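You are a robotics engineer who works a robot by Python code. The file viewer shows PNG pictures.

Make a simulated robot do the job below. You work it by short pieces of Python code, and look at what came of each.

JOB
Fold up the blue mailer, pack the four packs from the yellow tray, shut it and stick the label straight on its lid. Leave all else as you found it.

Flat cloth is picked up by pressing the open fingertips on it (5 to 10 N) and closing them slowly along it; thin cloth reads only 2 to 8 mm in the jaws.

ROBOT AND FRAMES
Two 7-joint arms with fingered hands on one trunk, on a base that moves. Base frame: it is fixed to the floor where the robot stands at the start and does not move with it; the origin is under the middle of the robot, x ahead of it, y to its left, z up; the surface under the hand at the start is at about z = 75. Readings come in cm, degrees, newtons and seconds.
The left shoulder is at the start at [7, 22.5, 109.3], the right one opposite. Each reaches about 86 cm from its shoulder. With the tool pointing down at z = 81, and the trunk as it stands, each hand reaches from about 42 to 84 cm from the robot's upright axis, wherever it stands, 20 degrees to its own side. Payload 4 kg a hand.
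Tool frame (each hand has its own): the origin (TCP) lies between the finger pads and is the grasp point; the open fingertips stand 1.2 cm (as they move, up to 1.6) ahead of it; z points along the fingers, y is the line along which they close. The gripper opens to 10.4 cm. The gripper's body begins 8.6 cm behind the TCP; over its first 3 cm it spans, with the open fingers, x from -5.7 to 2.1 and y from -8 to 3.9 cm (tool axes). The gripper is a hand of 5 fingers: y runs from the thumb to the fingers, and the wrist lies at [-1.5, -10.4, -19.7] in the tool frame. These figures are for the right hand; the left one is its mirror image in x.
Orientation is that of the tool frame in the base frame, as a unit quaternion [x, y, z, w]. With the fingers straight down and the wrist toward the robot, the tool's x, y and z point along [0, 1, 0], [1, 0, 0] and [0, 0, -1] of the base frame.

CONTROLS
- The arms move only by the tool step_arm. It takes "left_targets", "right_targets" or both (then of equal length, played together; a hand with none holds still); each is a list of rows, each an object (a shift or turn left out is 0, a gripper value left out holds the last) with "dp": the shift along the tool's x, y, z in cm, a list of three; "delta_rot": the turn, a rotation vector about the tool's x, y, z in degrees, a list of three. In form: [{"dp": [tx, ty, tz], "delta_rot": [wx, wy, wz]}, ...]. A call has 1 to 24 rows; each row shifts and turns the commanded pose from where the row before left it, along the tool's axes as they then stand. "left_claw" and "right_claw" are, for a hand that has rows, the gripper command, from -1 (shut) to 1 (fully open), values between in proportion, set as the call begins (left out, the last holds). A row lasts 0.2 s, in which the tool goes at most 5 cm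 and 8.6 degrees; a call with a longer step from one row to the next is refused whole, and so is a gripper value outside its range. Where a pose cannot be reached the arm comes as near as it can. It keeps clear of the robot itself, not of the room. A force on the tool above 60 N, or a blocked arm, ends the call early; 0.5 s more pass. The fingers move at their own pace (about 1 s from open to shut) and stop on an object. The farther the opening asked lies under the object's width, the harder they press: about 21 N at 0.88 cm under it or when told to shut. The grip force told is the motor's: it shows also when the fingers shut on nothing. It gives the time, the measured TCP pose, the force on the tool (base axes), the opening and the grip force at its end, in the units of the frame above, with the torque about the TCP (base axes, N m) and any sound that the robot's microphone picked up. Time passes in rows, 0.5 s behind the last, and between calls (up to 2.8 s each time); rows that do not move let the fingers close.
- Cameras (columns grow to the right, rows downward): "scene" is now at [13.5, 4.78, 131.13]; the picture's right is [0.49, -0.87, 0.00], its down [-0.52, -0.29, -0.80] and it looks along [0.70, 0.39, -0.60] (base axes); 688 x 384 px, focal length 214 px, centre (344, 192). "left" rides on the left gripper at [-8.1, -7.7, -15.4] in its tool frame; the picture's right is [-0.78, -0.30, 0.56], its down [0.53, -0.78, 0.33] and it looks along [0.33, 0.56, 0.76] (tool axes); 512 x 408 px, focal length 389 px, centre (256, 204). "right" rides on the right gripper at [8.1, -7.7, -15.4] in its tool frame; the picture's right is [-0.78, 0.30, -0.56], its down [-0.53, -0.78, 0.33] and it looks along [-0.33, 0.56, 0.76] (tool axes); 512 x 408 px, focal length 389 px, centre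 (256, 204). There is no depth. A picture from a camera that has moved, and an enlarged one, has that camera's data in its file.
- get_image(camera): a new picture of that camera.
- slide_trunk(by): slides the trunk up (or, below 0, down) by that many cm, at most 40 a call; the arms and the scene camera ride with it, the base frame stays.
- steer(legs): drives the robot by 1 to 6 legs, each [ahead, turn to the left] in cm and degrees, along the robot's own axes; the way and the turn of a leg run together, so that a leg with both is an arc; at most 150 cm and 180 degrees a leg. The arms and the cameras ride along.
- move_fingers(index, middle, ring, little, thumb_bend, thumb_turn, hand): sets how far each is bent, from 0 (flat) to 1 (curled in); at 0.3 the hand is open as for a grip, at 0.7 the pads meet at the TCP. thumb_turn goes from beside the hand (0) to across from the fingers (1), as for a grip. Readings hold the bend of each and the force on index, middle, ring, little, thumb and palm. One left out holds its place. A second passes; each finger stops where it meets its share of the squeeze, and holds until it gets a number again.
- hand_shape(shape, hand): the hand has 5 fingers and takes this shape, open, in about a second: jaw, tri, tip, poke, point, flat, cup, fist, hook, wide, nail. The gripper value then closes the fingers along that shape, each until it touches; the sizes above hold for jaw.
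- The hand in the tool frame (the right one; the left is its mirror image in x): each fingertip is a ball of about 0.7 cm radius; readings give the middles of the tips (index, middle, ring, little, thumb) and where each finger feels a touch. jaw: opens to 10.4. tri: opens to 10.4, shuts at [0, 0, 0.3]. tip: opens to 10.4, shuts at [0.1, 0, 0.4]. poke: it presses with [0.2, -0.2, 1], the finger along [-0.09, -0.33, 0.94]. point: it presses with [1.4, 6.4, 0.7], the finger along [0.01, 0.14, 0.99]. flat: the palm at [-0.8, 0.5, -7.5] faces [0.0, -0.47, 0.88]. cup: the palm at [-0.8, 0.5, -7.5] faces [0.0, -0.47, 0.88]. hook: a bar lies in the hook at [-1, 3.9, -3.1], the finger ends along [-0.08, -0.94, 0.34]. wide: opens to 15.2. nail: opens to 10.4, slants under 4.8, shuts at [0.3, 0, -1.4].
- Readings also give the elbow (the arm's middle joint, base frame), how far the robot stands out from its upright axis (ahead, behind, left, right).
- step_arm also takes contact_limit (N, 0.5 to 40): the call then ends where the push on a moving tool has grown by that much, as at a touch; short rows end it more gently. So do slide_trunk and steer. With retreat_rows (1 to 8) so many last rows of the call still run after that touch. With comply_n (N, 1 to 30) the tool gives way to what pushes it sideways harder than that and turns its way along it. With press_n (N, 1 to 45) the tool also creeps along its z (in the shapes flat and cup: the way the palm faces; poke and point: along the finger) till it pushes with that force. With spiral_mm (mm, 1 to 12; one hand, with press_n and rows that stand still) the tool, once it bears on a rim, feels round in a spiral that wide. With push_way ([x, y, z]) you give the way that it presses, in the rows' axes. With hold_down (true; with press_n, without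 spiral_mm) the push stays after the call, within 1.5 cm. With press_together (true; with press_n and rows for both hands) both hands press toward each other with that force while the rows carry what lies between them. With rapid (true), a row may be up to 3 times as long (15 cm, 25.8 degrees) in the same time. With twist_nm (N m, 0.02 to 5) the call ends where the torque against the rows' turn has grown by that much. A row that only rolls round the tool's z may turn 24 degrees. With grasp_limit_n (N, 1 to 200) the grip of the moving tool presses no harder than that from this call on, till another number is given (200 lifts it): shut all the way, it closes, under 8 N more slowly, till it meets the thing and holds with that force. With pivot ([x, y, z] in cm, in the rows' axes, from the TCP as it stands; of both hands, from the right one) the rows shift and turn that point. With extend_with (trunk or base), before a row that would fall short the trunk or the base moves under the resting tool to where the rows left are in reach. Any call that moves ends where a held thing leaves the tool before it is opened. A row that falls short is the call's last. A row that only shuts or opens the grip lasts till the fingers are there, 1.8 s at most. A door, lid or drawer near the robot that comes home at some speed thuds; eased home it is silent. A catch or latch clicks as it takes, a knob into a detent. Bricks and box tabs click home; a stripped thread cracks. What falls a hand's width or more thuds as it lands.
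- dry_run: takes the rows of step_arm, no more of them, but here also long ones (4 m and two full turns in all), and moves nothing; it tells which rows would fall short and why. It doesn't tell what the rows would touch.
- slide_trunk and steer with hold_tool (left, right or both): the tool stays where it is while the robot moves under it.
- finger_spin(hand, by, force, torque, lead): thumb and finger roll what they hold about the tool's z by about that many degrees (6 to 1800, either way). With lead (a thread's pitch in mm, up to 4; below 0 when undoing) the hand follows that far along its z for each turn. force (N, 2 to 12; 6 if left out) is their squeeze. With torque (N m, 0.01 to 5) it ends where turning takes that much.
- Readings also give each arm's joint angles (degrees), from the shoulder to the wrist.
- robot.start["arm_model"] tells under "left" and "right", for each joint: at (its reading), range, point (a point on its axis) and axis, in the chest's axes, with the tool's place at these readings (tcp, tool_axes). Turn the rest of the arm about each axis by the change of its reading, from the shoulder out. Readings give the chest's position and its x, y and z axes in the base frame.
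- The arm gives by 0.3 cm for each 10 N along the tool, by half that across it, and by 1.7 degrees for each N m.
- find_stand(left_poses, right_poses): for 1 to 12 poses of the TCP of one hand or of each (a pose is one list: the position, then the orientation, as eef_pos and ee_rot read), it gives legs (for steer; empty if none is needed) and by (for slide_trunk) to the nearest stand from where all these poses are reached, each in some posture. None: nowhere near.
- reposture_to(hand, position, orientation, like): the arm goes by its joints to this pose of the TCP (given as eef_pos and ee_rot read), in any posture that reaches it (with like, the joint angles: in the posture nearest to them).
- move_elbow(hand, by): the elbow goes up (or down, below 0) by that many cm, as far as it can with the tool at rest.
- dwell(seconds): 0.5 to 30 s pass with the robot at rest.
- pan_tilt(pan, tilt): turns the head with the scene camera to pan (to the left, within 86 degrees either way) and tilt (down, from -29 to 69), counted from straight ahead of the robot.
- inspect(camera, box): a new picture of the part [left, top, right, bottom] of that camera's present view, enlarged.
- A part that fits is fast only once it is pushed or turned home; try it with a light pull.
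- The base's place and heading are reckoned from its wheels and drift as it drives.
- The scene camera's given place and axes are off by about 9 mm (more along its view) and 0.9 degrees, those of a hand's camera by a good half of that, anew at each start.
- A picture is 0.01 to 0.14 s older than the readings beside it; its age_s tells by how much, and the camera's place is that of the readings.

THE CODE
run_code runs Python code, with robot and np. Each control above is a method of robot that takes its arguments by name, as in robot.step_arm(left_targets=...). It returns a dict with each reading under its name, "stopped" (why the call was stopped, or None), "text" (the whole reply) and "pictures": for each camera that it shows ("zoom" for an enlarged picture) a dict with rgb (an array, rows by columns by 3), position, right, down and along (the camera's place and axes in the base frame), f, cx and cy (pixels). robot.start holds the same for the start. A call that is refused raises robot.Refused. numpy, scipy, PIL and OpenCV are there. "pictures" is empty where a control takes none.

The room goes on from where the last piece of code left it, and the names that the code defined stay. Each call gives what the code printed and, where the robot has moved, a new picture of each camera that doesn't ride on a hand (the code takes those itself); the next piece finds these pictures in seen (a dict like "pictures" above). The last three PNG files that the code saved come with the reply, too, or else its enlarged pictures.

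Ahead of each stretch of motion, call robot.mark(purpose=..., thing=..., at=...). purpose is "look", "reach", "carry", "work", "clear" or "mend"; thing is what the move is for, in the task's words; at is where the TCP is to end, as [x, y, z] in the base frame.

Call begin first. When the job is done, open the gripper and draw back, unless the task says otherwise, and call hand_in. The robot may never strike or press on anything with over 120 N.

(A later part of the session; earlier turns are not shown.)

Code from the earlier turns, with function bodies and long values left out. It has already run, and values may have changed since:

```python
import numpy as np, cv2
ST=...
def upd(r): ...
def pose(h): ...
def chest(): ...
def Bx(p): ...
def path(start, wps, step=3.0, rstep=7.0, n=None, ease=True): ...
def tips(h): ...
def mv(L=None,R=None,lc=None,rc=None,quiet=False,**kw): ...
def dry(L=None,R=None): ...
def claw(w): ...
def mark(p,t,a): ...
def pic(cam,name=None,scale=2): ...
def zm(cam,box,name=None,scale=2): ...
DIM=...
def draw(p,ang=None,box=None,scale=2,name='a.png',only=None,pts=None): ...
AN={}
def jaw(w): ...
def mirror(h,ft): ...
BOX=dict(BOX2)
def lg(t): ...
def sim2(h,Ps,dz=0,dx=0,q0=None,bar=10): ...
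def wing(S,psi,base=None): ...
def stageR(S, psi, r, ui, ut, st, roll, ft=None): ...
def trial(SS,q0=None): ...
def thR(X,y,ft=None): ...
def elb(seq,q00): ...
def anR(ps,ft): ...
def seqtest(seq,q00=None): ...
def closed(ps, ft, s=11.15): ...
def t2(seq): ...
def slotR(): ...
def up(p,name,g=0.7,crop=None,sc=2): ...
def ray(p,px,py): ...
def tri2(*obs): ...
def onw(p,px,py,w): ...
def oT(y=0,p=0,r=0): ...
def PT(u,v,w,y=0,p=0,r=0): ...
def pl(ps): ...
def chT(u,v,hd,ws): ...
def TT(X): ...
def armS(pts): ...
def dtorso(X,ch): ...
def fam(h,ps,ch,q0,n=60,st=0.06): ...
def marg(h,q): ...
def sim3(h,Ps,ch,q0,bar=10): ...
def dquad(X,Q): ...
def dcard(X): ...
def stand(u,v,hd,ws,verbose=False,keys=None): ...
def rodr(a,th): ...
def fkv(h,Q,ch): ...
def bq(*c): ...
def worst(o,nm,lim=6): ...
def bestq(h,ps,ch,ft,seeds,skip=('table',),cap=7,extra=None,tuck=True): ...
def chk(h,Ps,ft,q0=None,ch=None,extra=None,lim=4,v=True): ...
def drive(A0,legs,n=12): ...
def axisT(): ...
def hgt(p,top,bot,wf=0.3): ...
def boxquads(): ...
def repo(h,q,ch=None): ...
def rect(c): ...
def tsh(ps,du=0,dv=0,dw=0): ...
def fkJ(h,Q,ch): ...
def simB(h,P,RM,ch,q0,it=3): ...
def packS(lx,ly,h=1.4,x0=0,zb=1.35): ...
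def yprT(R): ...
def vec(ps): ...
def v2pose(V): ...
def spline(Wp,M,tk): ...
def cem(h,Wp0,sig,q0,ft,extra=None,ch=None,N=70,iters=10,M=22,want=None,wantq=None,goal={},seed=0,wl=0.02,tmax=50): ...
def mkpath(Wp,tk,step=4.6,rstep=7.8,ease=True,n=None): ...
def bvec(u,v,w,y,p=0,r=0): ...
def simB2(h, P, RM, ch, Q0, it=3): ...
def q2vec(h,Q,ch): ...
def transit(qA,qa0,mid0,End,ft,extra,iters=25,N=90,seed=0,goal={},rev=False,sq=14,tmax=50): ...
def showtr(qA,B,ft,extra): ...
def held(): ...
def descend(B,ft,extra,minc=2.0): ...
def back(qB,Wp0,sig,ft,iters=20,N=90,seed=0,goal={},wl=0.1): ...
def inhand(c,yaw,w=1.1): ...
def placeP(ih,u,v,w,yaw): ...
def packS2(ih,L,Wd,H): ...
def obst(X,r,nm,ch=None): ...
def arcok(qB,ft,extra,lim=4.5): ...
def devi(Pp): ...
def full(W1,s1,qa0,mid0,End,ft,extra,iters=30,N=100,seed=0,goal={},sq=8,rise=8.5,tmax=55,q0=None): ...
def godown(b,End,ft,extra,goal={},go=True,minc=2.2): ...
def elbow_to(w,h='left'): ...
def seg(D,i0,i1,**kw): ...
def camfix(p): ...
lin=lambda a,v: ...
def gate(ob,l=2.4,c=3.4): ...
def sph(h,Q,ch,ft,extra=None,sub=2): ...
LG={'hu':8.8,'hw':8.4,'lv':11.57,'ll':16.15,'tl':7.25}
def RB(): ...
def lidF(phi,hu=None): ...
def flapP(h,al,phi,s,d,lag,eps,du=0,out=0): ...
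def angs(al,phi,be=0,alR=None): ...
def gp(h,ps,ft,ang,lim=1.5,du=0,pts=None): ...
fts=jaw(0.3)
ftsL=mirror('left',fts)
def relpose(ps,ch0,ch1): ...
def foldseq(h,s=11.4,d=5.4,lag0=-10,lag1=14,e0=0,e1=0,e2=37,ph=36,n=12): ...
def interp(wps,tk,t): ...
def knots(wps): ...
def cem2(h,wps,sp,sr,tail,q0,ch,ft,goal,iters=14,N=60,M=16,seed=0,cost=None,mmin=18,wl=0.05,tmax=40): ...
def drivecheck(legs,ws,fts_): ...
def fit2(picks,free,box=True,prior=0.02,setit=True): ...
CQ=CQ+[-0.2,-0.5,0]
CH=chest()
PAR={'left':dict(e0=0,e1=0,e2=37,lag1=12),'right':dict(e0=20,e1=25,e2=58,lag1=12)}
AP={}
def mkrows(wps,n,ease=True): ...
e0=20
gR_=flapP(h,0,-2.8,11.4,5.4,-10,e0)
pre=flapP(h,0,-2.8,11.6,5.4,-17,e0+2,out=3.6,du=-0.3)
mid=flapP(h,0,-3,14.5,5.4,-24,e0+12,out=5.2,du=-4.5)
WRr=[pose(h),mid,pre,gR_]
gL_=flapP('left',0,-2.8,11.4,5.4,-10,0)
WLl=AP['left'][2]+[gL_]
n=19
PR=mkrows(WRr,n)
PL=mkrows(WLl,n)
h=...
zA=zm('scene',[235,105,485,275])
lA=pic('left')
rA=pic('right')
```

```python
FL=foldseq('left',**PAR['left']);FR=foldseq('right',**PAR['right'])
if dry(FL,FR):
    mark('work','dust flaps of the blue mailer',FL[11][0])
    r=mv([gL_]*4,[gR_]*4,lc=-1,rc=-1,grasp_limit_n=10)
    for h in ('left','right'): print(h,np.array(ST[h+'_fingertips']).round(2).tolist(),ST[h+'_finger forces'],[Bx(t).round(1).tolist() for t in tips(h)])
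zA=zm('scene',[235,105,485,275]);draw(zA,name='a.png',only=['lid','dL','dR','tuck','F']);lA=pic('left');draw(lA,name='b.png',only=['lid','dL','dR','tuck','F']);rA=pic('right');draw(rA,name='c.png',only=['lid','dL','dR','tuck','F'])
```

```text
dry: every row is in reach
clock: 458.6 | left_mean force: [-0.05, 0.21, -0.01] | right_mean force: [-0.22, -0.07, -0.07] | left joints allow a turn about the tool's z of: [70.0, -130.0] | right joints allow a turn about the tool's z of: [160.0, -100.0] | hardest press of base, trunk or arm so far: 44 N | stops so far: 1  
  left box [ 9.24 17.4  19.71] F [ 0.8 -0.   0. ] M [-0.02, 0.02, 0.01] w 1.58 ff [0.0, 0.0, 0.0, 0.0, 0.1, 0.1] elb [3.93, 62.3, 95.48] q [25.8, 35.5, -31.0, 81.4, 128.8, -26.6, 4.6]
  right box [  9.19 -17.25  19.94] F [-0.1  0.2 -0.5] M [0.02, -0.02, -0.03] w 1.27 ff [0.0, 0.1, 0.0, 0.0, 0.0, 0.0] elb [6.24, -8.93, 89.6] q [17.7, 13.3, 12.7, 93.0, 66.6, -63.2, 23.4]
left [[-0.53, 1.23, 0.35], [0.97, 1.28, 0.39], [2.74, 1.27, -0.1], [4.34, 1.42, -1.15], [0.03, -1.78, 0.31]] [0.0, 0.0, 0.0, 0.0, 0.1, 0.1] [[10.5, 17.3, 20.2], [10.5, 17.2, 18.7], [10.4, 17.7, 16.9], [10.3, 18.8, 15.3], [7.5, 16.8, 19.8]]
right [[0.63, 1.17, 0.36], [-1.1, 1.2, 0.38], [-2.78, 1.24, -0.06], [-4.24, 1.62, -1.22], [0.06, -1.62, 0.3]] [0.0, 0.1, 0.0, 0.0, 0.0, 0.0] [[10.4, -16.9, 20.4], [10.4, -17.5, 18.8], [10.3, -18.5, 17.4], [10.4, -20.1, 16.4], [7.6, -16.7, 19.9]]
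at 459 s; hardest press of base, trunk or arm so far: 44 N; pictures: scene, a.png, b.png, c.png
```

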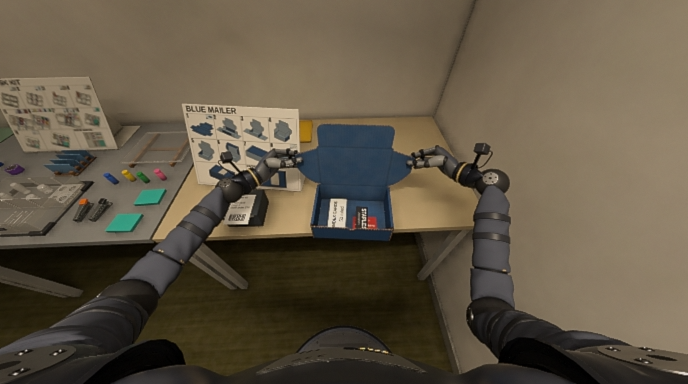

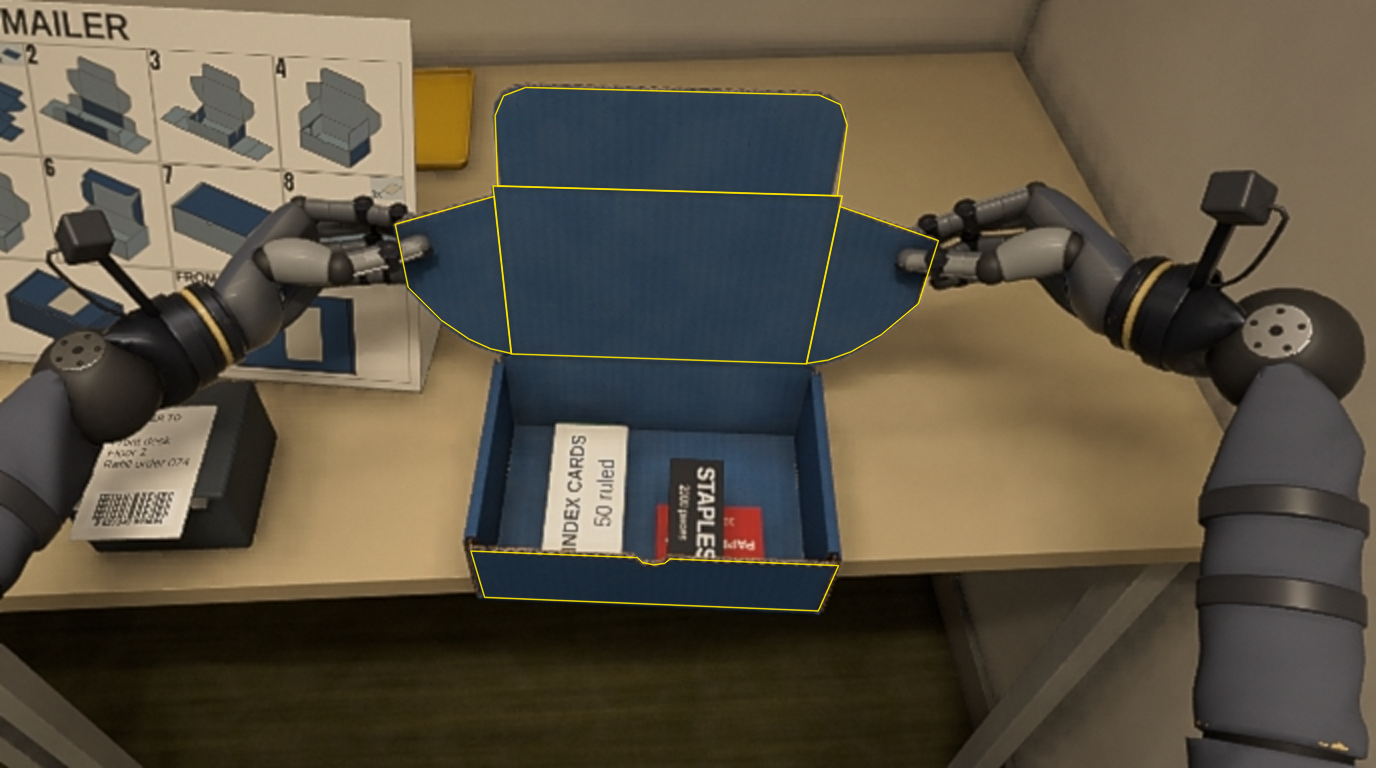

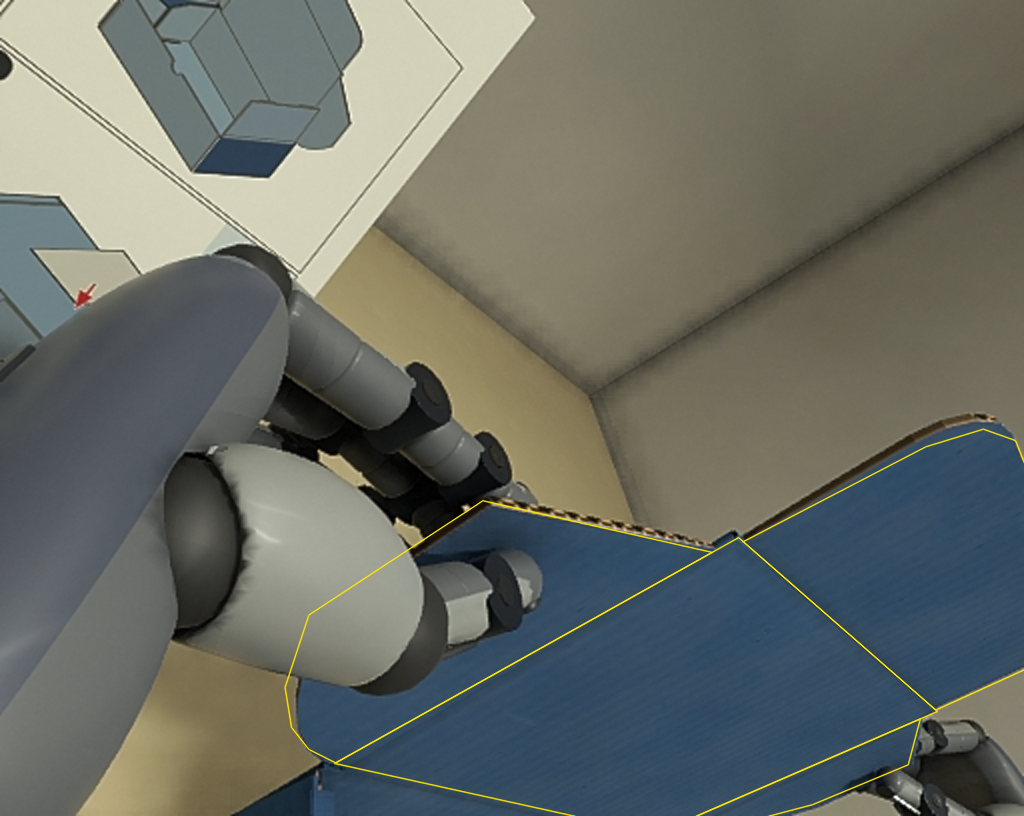

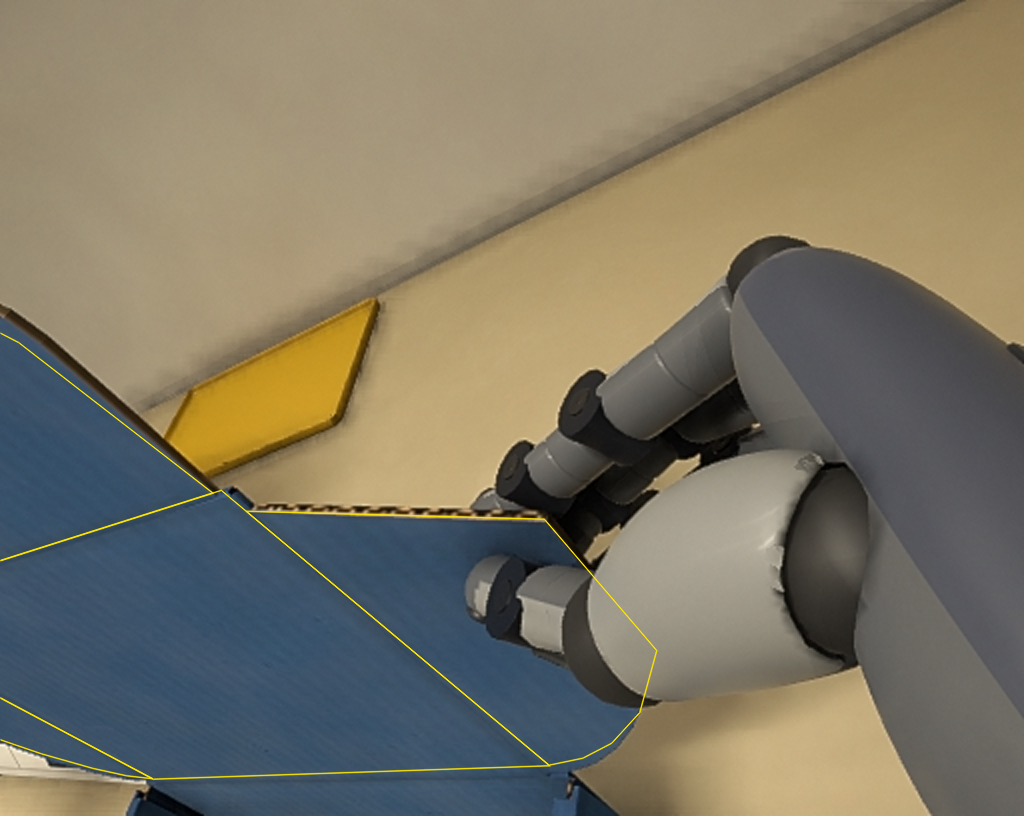

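```python
import inspect as _i
print(list(ST.keys()))
r=mv(L=[gL_]*3,R=[gR_]*3,lc=-1,rc=-1,grasp_limit_n=10) if False else None
import dis
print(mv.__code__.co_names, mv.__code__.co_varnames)
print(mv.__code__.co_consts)
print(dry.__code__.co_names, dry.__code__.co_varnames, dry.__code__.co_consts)
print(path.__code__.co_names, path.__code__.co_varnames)
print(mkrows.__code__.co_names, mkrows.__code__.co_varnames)
print(cmd('left'),pose('left'),gL_)
print(cmd('right'),pose('right'),gR_)
```

```text
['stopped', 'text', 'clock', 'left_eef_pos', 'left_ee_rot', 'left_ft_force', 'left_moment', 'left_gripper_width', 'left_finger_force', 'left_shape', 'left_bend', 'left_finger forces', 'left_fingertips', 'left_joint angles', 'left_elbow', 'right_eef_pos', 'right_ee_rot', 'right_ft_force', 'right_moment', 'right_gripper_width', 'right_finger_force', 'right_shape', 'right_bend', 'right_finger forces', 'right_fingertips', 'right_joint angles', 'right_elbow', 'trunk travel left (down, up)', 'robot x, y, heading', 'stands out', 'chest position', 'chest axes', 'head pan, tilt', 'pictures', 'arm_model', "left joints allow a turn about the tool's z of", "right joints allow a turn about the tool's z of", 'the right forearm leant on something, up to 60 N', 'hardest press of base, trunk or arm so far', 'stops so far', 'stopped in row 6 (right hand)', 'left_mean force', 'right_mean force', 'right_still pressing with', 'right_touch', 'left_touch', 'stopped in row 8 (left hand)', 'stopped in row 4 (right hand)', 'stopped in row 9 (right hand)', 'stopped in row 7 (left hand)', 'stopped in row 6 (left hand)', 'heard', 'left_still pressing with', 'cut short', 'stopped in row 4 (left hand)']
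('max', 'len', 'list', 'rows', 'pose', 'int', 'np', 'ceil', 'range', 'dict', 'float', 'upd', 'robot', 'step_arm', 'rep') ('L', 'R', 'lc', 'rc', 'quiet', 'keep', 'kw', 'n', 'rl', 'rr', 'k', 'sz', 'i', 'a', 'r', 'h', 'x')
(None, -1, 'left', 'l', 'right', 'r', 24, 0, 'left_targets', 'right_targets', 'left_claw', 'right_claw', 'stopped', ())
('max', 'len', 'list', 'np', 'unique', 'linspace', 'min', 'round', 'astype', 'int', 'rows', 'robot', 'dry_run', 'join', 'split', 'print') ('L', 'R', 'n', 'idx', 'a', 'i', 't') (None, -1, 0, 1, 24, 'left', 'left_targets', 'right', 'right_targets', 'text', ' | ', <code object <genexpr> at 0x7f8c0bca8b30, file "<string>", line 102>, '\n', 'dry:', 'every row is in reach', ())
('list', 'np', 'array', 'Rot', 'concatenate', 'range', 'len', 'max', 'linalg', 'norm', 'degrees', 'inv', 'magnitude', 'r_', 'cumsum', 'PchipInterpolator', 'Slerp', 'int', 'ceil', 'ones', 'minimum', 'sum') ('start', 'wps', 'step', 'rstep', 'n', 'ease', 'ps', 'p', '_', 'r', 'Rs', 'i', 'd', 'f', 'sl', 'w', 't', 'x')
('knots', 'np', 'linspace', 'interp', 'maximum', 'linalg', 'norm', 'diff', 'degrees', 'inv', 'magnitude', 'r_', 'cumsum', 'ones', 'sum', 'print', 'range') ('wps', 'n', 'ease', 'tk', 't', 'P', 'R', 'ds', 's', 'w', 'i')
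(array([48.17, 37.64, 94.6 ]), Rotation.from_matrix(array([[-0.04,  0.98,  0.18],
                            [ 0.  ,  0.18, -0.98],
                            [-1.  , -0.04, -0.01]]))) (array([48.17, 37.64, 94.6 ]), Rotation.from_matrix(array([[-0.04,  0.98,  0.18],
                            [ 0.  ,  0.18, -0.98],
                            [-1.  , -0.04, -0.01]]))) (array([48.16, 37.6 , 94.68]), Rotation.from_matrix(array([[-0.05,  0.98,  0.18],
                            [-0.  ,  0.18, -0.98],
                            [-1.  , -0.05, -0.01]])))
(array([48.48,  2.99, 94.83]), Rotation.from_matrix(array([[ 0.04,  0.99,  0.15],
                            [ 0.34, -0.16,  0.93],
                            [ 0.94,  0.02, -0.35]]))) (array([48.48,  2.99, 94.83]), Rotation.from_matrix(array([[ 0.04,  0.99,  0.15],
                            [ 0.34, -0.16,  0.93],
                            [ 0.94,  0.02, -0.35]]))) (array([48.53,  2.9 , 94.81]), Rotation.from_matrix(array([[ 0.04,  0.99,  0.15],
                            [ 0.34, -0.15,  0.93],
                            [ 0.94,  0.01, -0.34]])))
at 459 s; hardest press of base, trunk or arm so far: 44 N; pictures: none, as the robot has not moved
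```

```python
r=robot.dwell(seconds=0.8); upd(r)
for h in ['left','right']:
    print(h,ST[h+'_gripper_width'],ST[h+'_finger_force'],ST[h+'_finger forces'],ST[h+'_ft_force'],ST.get(h+'_mean force'),ST[h+'_moment'],ST[h+'_joint angles'])
    print(ST[h+'_fingertips'])
print(r['text'])
p=zm('scene',[235,105,485,275],'a.png')
pl=pic('left','b.png'); pr=pic('right','c.png')
```

```text
left 0.0 9.7 [4.6, 1.8, 2.3, 1.1, 9.3, 0.0] [1.0, -0.6, 0.4] [0.39, -0.12, 0.21] [0.04, -0.08, 0.01] [25.8, 35.4, -31.0, 81.4, 128.8, -26.7, 4.4]
[[-0.49, 0.24, 0.39], [1.09, 0.32, 0.46], [2.8, 0.15, 0.13], [4.28, 0.28, -1.19], [0.04, -1.0, 0.24]]
right 0.01 10.1 [5.1, 1.4, 2.2, 0.0, 8.5, 0.0] [0.2, 0.5, -0.1] [-0.15, 0.37, 0.3] [-0.02, -0.04, 0.03] [17.7, 13.3, 12.7, 93.0, 66.7, -63.2, 23.3]
[[0.67, 0.44, 0.39], [-1.11, 0.47, 0.3], [-2.68, 0.19, 0.05], [-4.28, 0.17, -1.18], [-0.01, -1.04, 0.28]]
clock: 459.9
left_eef_pos: [48.18, 37.62, 94.62]
left_ee_rot: [0.443, 0.556, -0.461, 0.532]
left_ft_force: [1.0, -0.6, 0.4]
left_mean force: [0.39, -0.12, 0.21]
left_moment: [0.04, -0.08, 0.01]
left_gripper_width: 0.0
left_finger_force: 9.7
left_shape: jaw
left_bend: [0.71, 0.71, 0.71, 0.71, 0.68, 1.0]
left_finger forces: [4.6, 1.8, 2.3, 1.1, 9.3, 0.0]
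left_fingertips: [[-0.49, 0.24, 0.39], [1.09, 0.32, 0.46], [2.8, 0.15, 0.13], [4.28, 0.28, -1.19], [0.04, -1.0, 0.24]]
left_touch: [[-0.61, -0.22, 0.3], [1.16, -0.21, 0.3], [2.74, -0.29, 0.05], [4.29, -0.18, -1.24], [-0.07, -0.55, 0.3]]
left_joint angles: [25.8, 35.4, -31.0, 81.4, 128.8, -26.7, 4.4]
left_elbow: [4.04, 62.21, 95.45]
right_eef_pos: [48.48, 3.01, 94.83]
right_ee_rot: [0.62, 0.537, 0.439, -0.366]
right_ft_force: [0.2, 0.5, -0.1]
right_mean force: [-0.15, 0.37, 0.3]
right_moment: [-0.02, -0.04, 0.03]
right_gripper_width: 0.01
right_finger_force: 10.1
right_shape: jaw
right_bend: [0.7, 0.71, 0.71, 0.72, 0.69, 1.0]
right_finger forces: [5.1, 1.4, 2.2, 0.0, 8.5, 0.0]
right_fingertips: [[0.67, 0.44, 0.39], [-1.11, 0.47, 0.3], [-2.68, 0.19, 0.05], [-4.28, 0.17, -1.18], [-0.01, -1.04, 0.28]]
right_touch: [[0.58, -0.1, 0.45], [-1.17, -0.06, 0.21], [-2.74, -0.15, 0.01], -, [0.03, -0.41, 0.48]]
right_joint angles: [17.7, 13.3, 12.7, 93.0, 66.7, -63.2, 23.3]
right_elbow: [6.24, -8.93, 89.6]
trunk travel left (down, up): [-69.0, 25.0]
robot x, y, heading: [-13.9, 20.38, 3.6]
stands out: [67.2, 27.0, 48.6, 43.7]
chest position: [-14.05, 20.35, 119.55]
chest axes: [[0.9983, 0.0581, -0.0002], [-0.0581, 0.9983, 0.0], [0.0002, 0.0, 1.0]]
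head pan, tilt: [-0.1, 50.0]
hardest press of base, trunk or arm so far: 44 N
stops so far: 1
at 460 s; hardest press of base, trunk or arm so far: 44 N; pictures: scene, a.png, b.png, c.png
```

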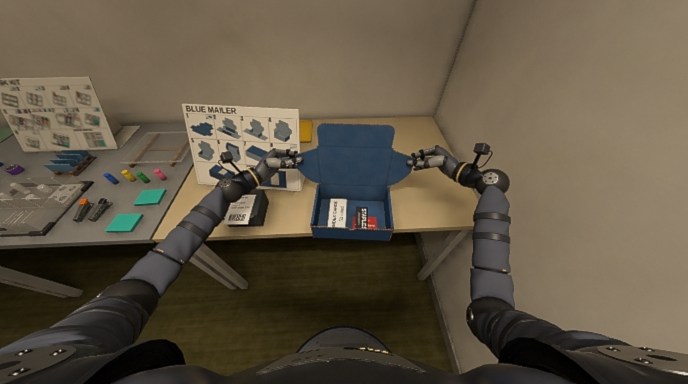

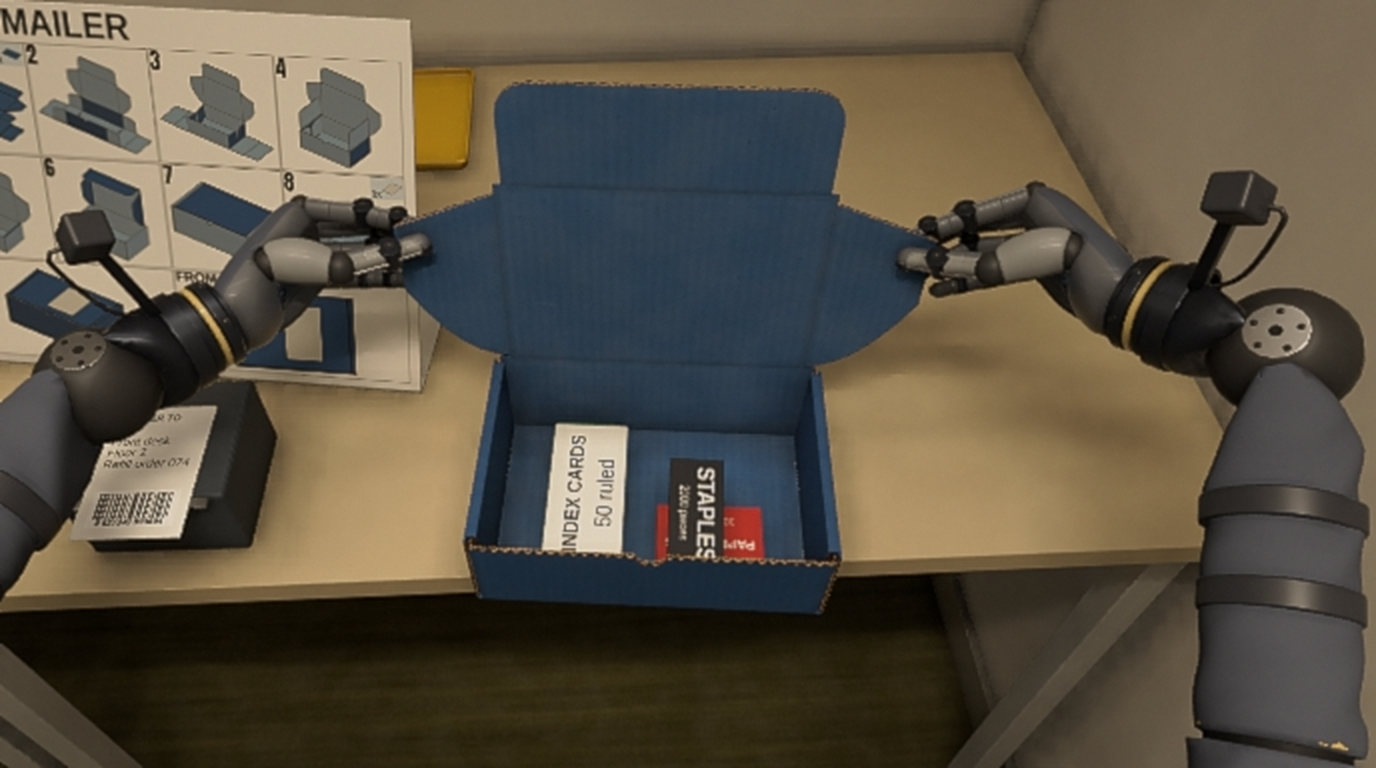

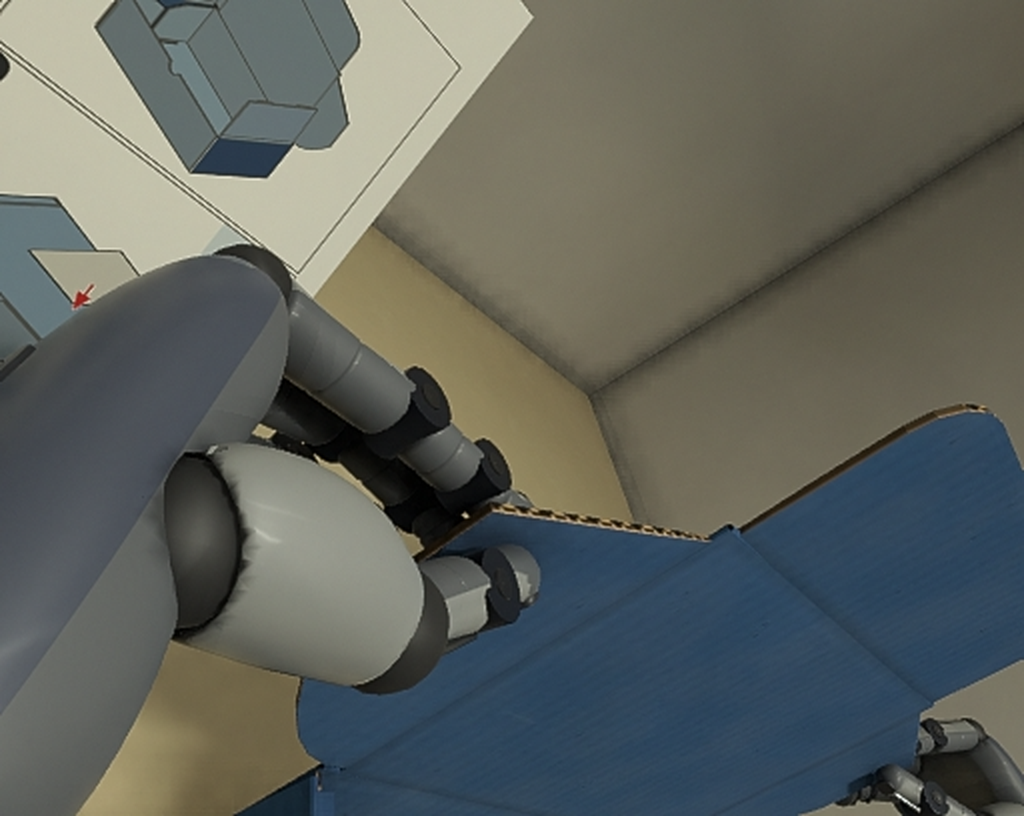

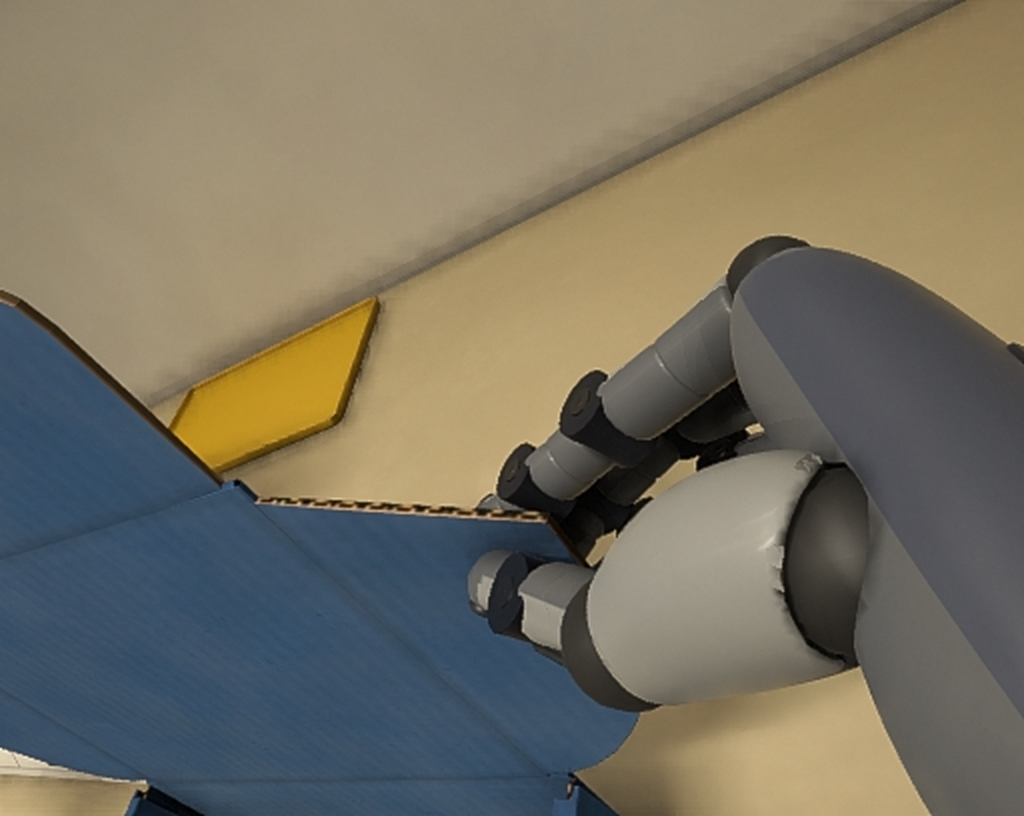

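```python
for h,F in (('left',FL),('right',FR)):
    prev=pose(h)
    for p_ in F:
        print(h,np.round(Bx(p_[0]),2),round(np.linalg.norm(p_[0]-prev[0]),2),round(np.degrees((prev[1].inv()*p_[1]).magnitude()),1)); prev=p_
dry(FL,FR)
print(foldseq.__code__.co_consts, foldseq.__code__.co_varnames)
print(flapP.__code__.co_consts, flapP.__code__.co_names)
print(LG)
for h,F,ft in (('left',FL,ftsL),('right',FR,fts)):
    Q,ob,nm=chk(h,[pose(h)]+list(F),ft)
    print(np.round(Q[-1]), np.round(Q[11]))
```

```text
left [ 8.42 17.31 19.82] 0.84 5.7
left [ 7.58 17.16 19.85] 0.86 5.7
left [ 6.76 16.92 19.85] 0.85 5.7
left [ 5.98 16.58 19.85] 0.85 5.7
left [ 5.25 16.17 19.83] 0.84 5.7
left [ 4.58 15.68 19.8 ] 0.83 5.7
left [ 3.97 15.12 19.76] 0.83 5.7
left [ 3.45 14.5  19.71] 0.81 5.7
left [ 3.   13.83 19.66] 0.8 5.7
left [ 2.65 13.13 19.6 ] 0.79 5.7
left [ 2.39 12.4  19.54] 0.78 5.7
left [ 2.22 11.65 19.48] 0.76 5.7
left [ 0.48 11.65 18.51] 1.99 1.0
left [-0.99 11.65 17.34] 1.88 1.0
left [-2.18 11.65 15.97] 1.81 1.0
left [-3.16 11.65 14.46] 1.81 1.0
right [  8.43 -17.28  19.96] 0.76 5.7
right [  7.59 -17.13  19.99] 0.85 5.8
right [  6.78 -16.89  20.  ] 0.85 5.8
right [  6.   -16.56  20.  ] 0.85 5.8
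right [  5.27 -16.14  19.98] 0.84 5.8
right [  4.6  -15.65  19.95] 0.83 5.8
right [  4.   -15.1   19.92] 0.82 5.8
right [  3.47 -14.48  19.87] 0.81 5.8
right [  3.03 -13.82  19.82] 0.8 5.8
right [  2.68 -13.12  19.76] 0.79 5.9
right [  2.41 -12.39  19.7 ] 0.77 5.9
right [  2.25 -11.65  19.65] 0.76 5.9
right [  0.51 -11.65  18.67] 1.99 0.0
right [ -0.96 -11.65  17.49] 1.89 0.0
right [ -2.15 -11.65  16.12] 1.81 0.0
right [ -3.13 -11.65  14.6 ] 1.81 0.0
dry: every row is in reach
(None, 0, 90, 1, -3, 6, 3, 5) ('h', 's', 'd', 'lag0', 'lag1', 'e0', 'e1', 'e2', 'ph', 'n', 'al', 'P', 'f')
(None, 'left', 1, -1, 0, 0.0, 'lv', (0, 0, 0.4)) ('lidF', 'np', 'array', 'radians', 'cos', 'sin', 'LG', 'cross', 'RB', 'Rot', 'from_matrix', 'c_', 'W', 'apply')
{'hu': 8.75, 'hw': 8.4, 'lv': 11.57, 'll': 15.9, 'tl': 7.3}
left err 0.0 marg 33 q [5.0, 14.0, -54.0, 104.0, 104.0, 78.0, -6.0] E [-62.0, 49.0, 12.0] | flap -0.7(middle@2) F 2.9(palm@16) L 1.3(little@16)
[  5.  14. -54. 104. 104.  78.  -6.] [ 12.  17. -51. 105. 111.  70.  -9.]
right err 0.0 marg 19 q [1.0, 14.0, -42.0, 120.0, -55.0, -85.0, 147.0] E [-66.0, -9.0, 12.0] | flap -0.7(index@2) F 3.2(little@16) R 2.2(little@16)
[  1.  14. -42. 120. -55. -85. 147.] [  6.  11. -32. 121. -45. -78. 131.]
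at 460 s; hardest press of base, trunk or arm so far: 44 N; pictures: scene
```

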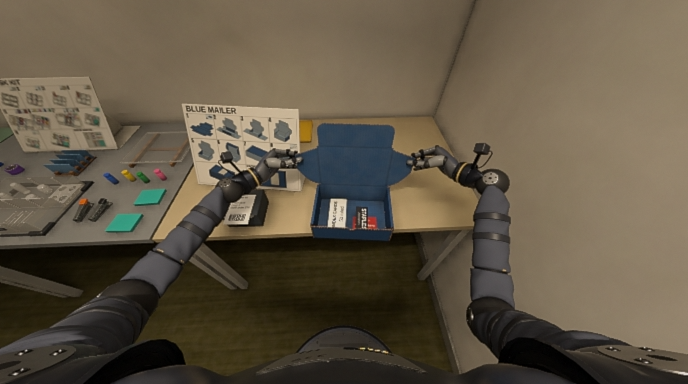

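```python
mark('work','dust flaps of the blue mailer',FL[11][0])
r=mv(L=FL[:12],R=FR[:12])
for h in ['left','right']:
    print(h,ST[h+'_gripper_width'],ST[h+'_finger_force'],ST[h+'_finger forces'],ST[h+'_ft_force'],ST[h+'_moment'],ST[h+'_joint angles'],np.round(Bx(pose(h)[0]),2))
p=zm('scene',[235,105,485,275],'a.png')
pl=pic('left','b.png'); pr=pic('right','c.png')
```

```text
clock: 464.2 | left_touch: [[-0.72, -0.15, 0.52], [0.93, -0.2, 0.49], [2.83, -0.33, 0.08], -, [0.06, -0.58, 0.22]] | right_touch: [[0.61, 0.03, 0.53], [-1.11, -0.06, 0.4], [-2.83, -0.08, 0.09], -, [0.02, -0.4, 0.16]] | left joints allow a turn about the tool's z of: [360.0, -70.0] | right joints allow a turn about the tool's z of: [20.0, -220.0] | hardest press of base, trunk or arm so far: 44 N | stops so far: 1  
  left box [ 1.86 11.92 19.82] F [-1.   1.9  4.3] M [0.15, 0.02, -0.01] w 0.0 ff [4.5, 2.4, 5.6, 0.0, 10.2, 0.2] elb [0.48, 49.61, 87.98] q [14.1, 13.0, -53.3, 103.3, 109.1, 78.1, -9.4]
  right box [  1.98 -11.73  20.01] F [-2.  -2.3  1.6] M [-0.05, -0.01, -0.03] w 0.01 ff [6.2, 2.4, 2.6, 0.0, 9.1, 0.0] elb [-1.72, -1.61, 86.37] q [4.3, 2.1, -30.3, 119.2, -53.6, -78.4, 130.4]
left 0.0 10.2 [4.5, 2.4, 5.6, 0.0, 10.2, 0.2] [-1.0, 1.9, 4.3] [0.15, 0.02, -0.01] [14.1, 13.0, -53.3, 103.3, 109.1, 78.1, -9.4] [ 1.86 11.92 19.82]
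right 0.01 9.9 [6.2, 2.4, 2.6, 0.0, 9.1, 0.0] [-2.0, -2.3, 1.6] [-0.05, -0.01, -0.03] [4.3, 2.1, -30.3, 119.2, -53.6, -78.4, 130.4] [  1.98 -11.73  20.01]
at 464 s; hardest press of base, trunk or arm so far: 44 N; pictures: scene, a.png, b.png, c.png
```

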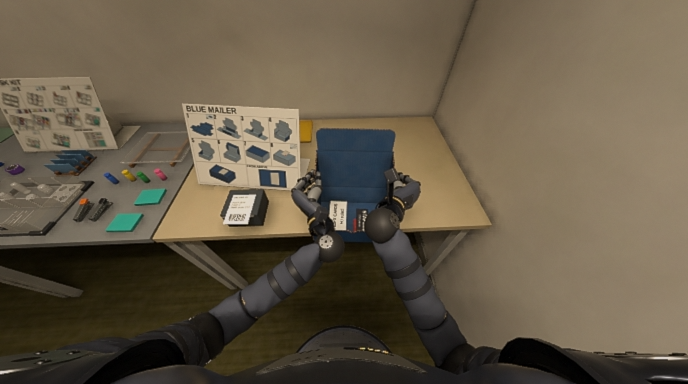

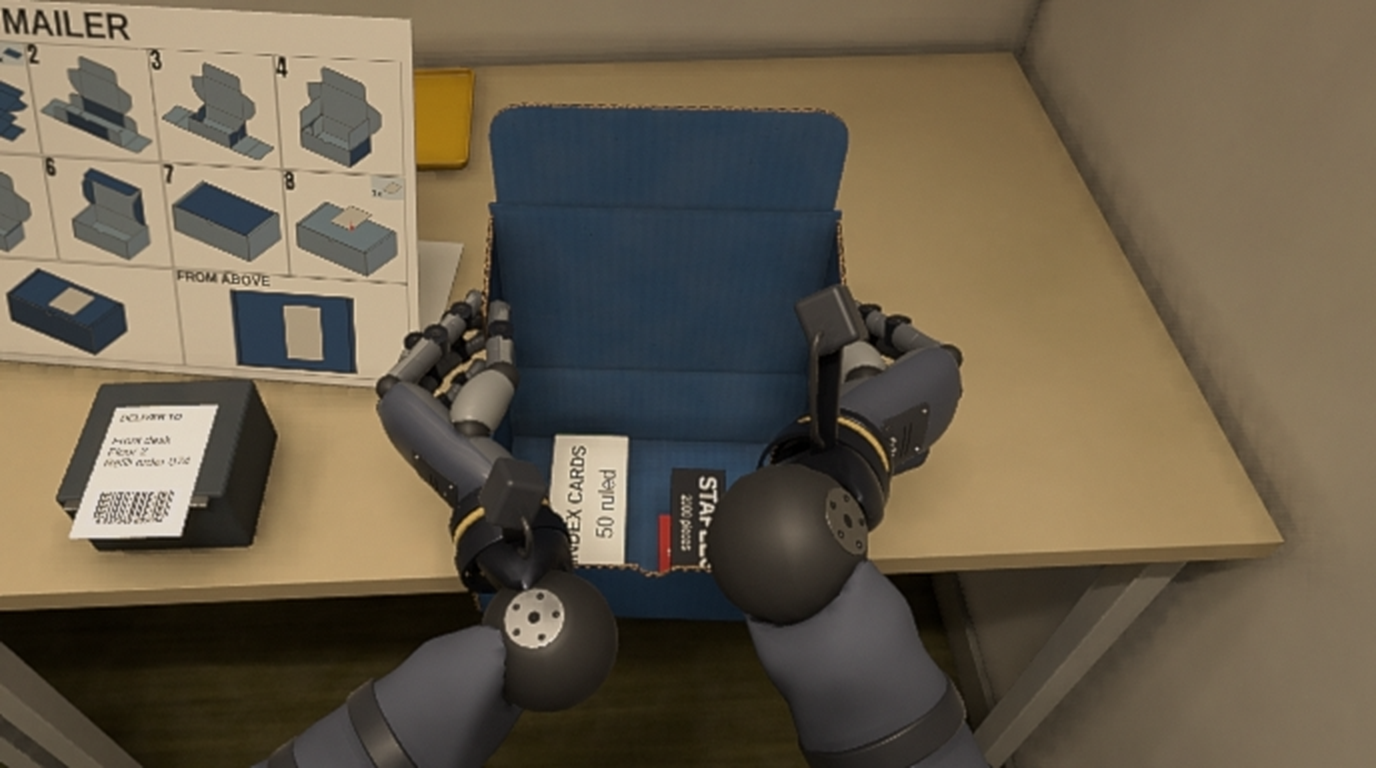

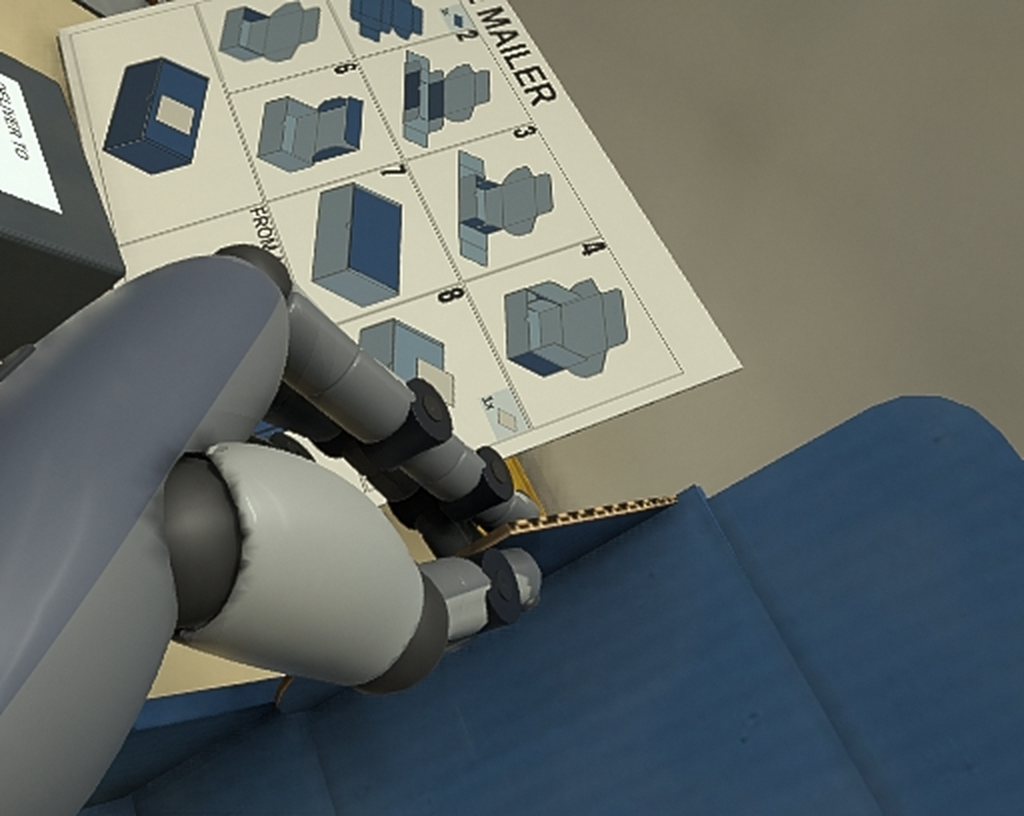

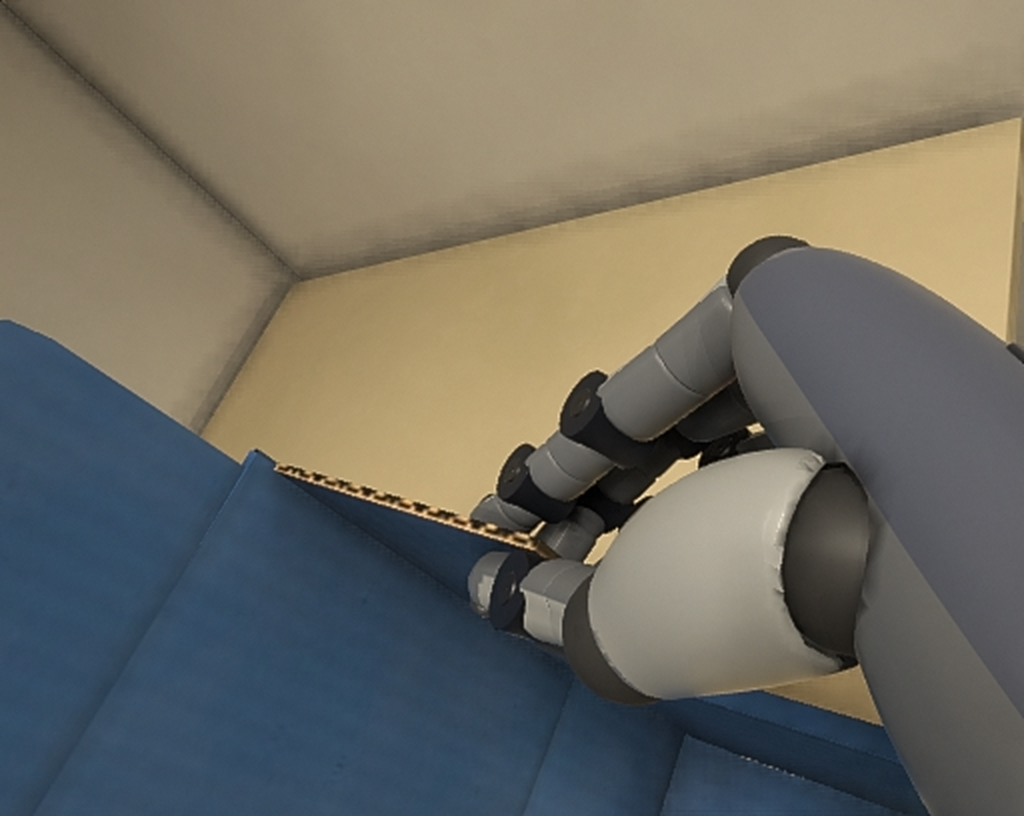

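```python
print(AN, BOX)
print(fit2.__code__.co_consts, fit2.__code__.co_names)
zl=zm('left',[60,290,220,408],'b.png'); zr=zm('right',[260,290,440,408],'c.png')
a1=angs(90,6)
print(a1)
draw(p,a1,name='a.png')
```

```text
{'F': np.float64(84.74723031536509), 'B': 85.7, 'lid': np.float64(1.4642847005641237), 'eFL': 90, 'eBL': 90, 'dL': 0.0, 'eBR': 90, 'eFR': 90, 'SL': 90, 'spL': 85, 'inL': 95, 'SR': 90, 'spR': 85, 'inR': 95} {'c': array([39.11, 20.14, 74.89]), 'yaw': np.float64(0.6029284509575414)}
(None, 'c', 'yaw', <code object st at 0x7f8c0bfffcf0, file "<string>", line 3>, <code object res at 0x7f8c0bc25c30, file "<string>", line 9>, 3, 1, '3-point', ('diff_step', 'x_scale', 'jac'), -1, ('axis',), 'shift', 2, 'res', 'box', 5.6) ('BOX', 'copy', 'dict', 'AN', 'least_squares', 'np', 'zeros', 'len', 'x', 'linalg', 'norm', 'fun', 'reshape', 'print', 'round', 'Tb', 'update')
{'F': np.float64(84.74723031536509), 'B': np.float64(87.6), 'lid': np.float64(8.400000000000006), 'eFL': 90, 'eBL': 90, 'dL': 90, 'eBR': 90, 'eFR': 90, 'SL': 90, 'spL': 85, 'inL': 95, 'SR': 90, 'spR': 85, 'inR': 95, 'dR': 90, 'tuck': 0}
at 464 s; hardest press of base, trunk or arm so far: 44 N; pictures: b.png, c.png, a.png
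```

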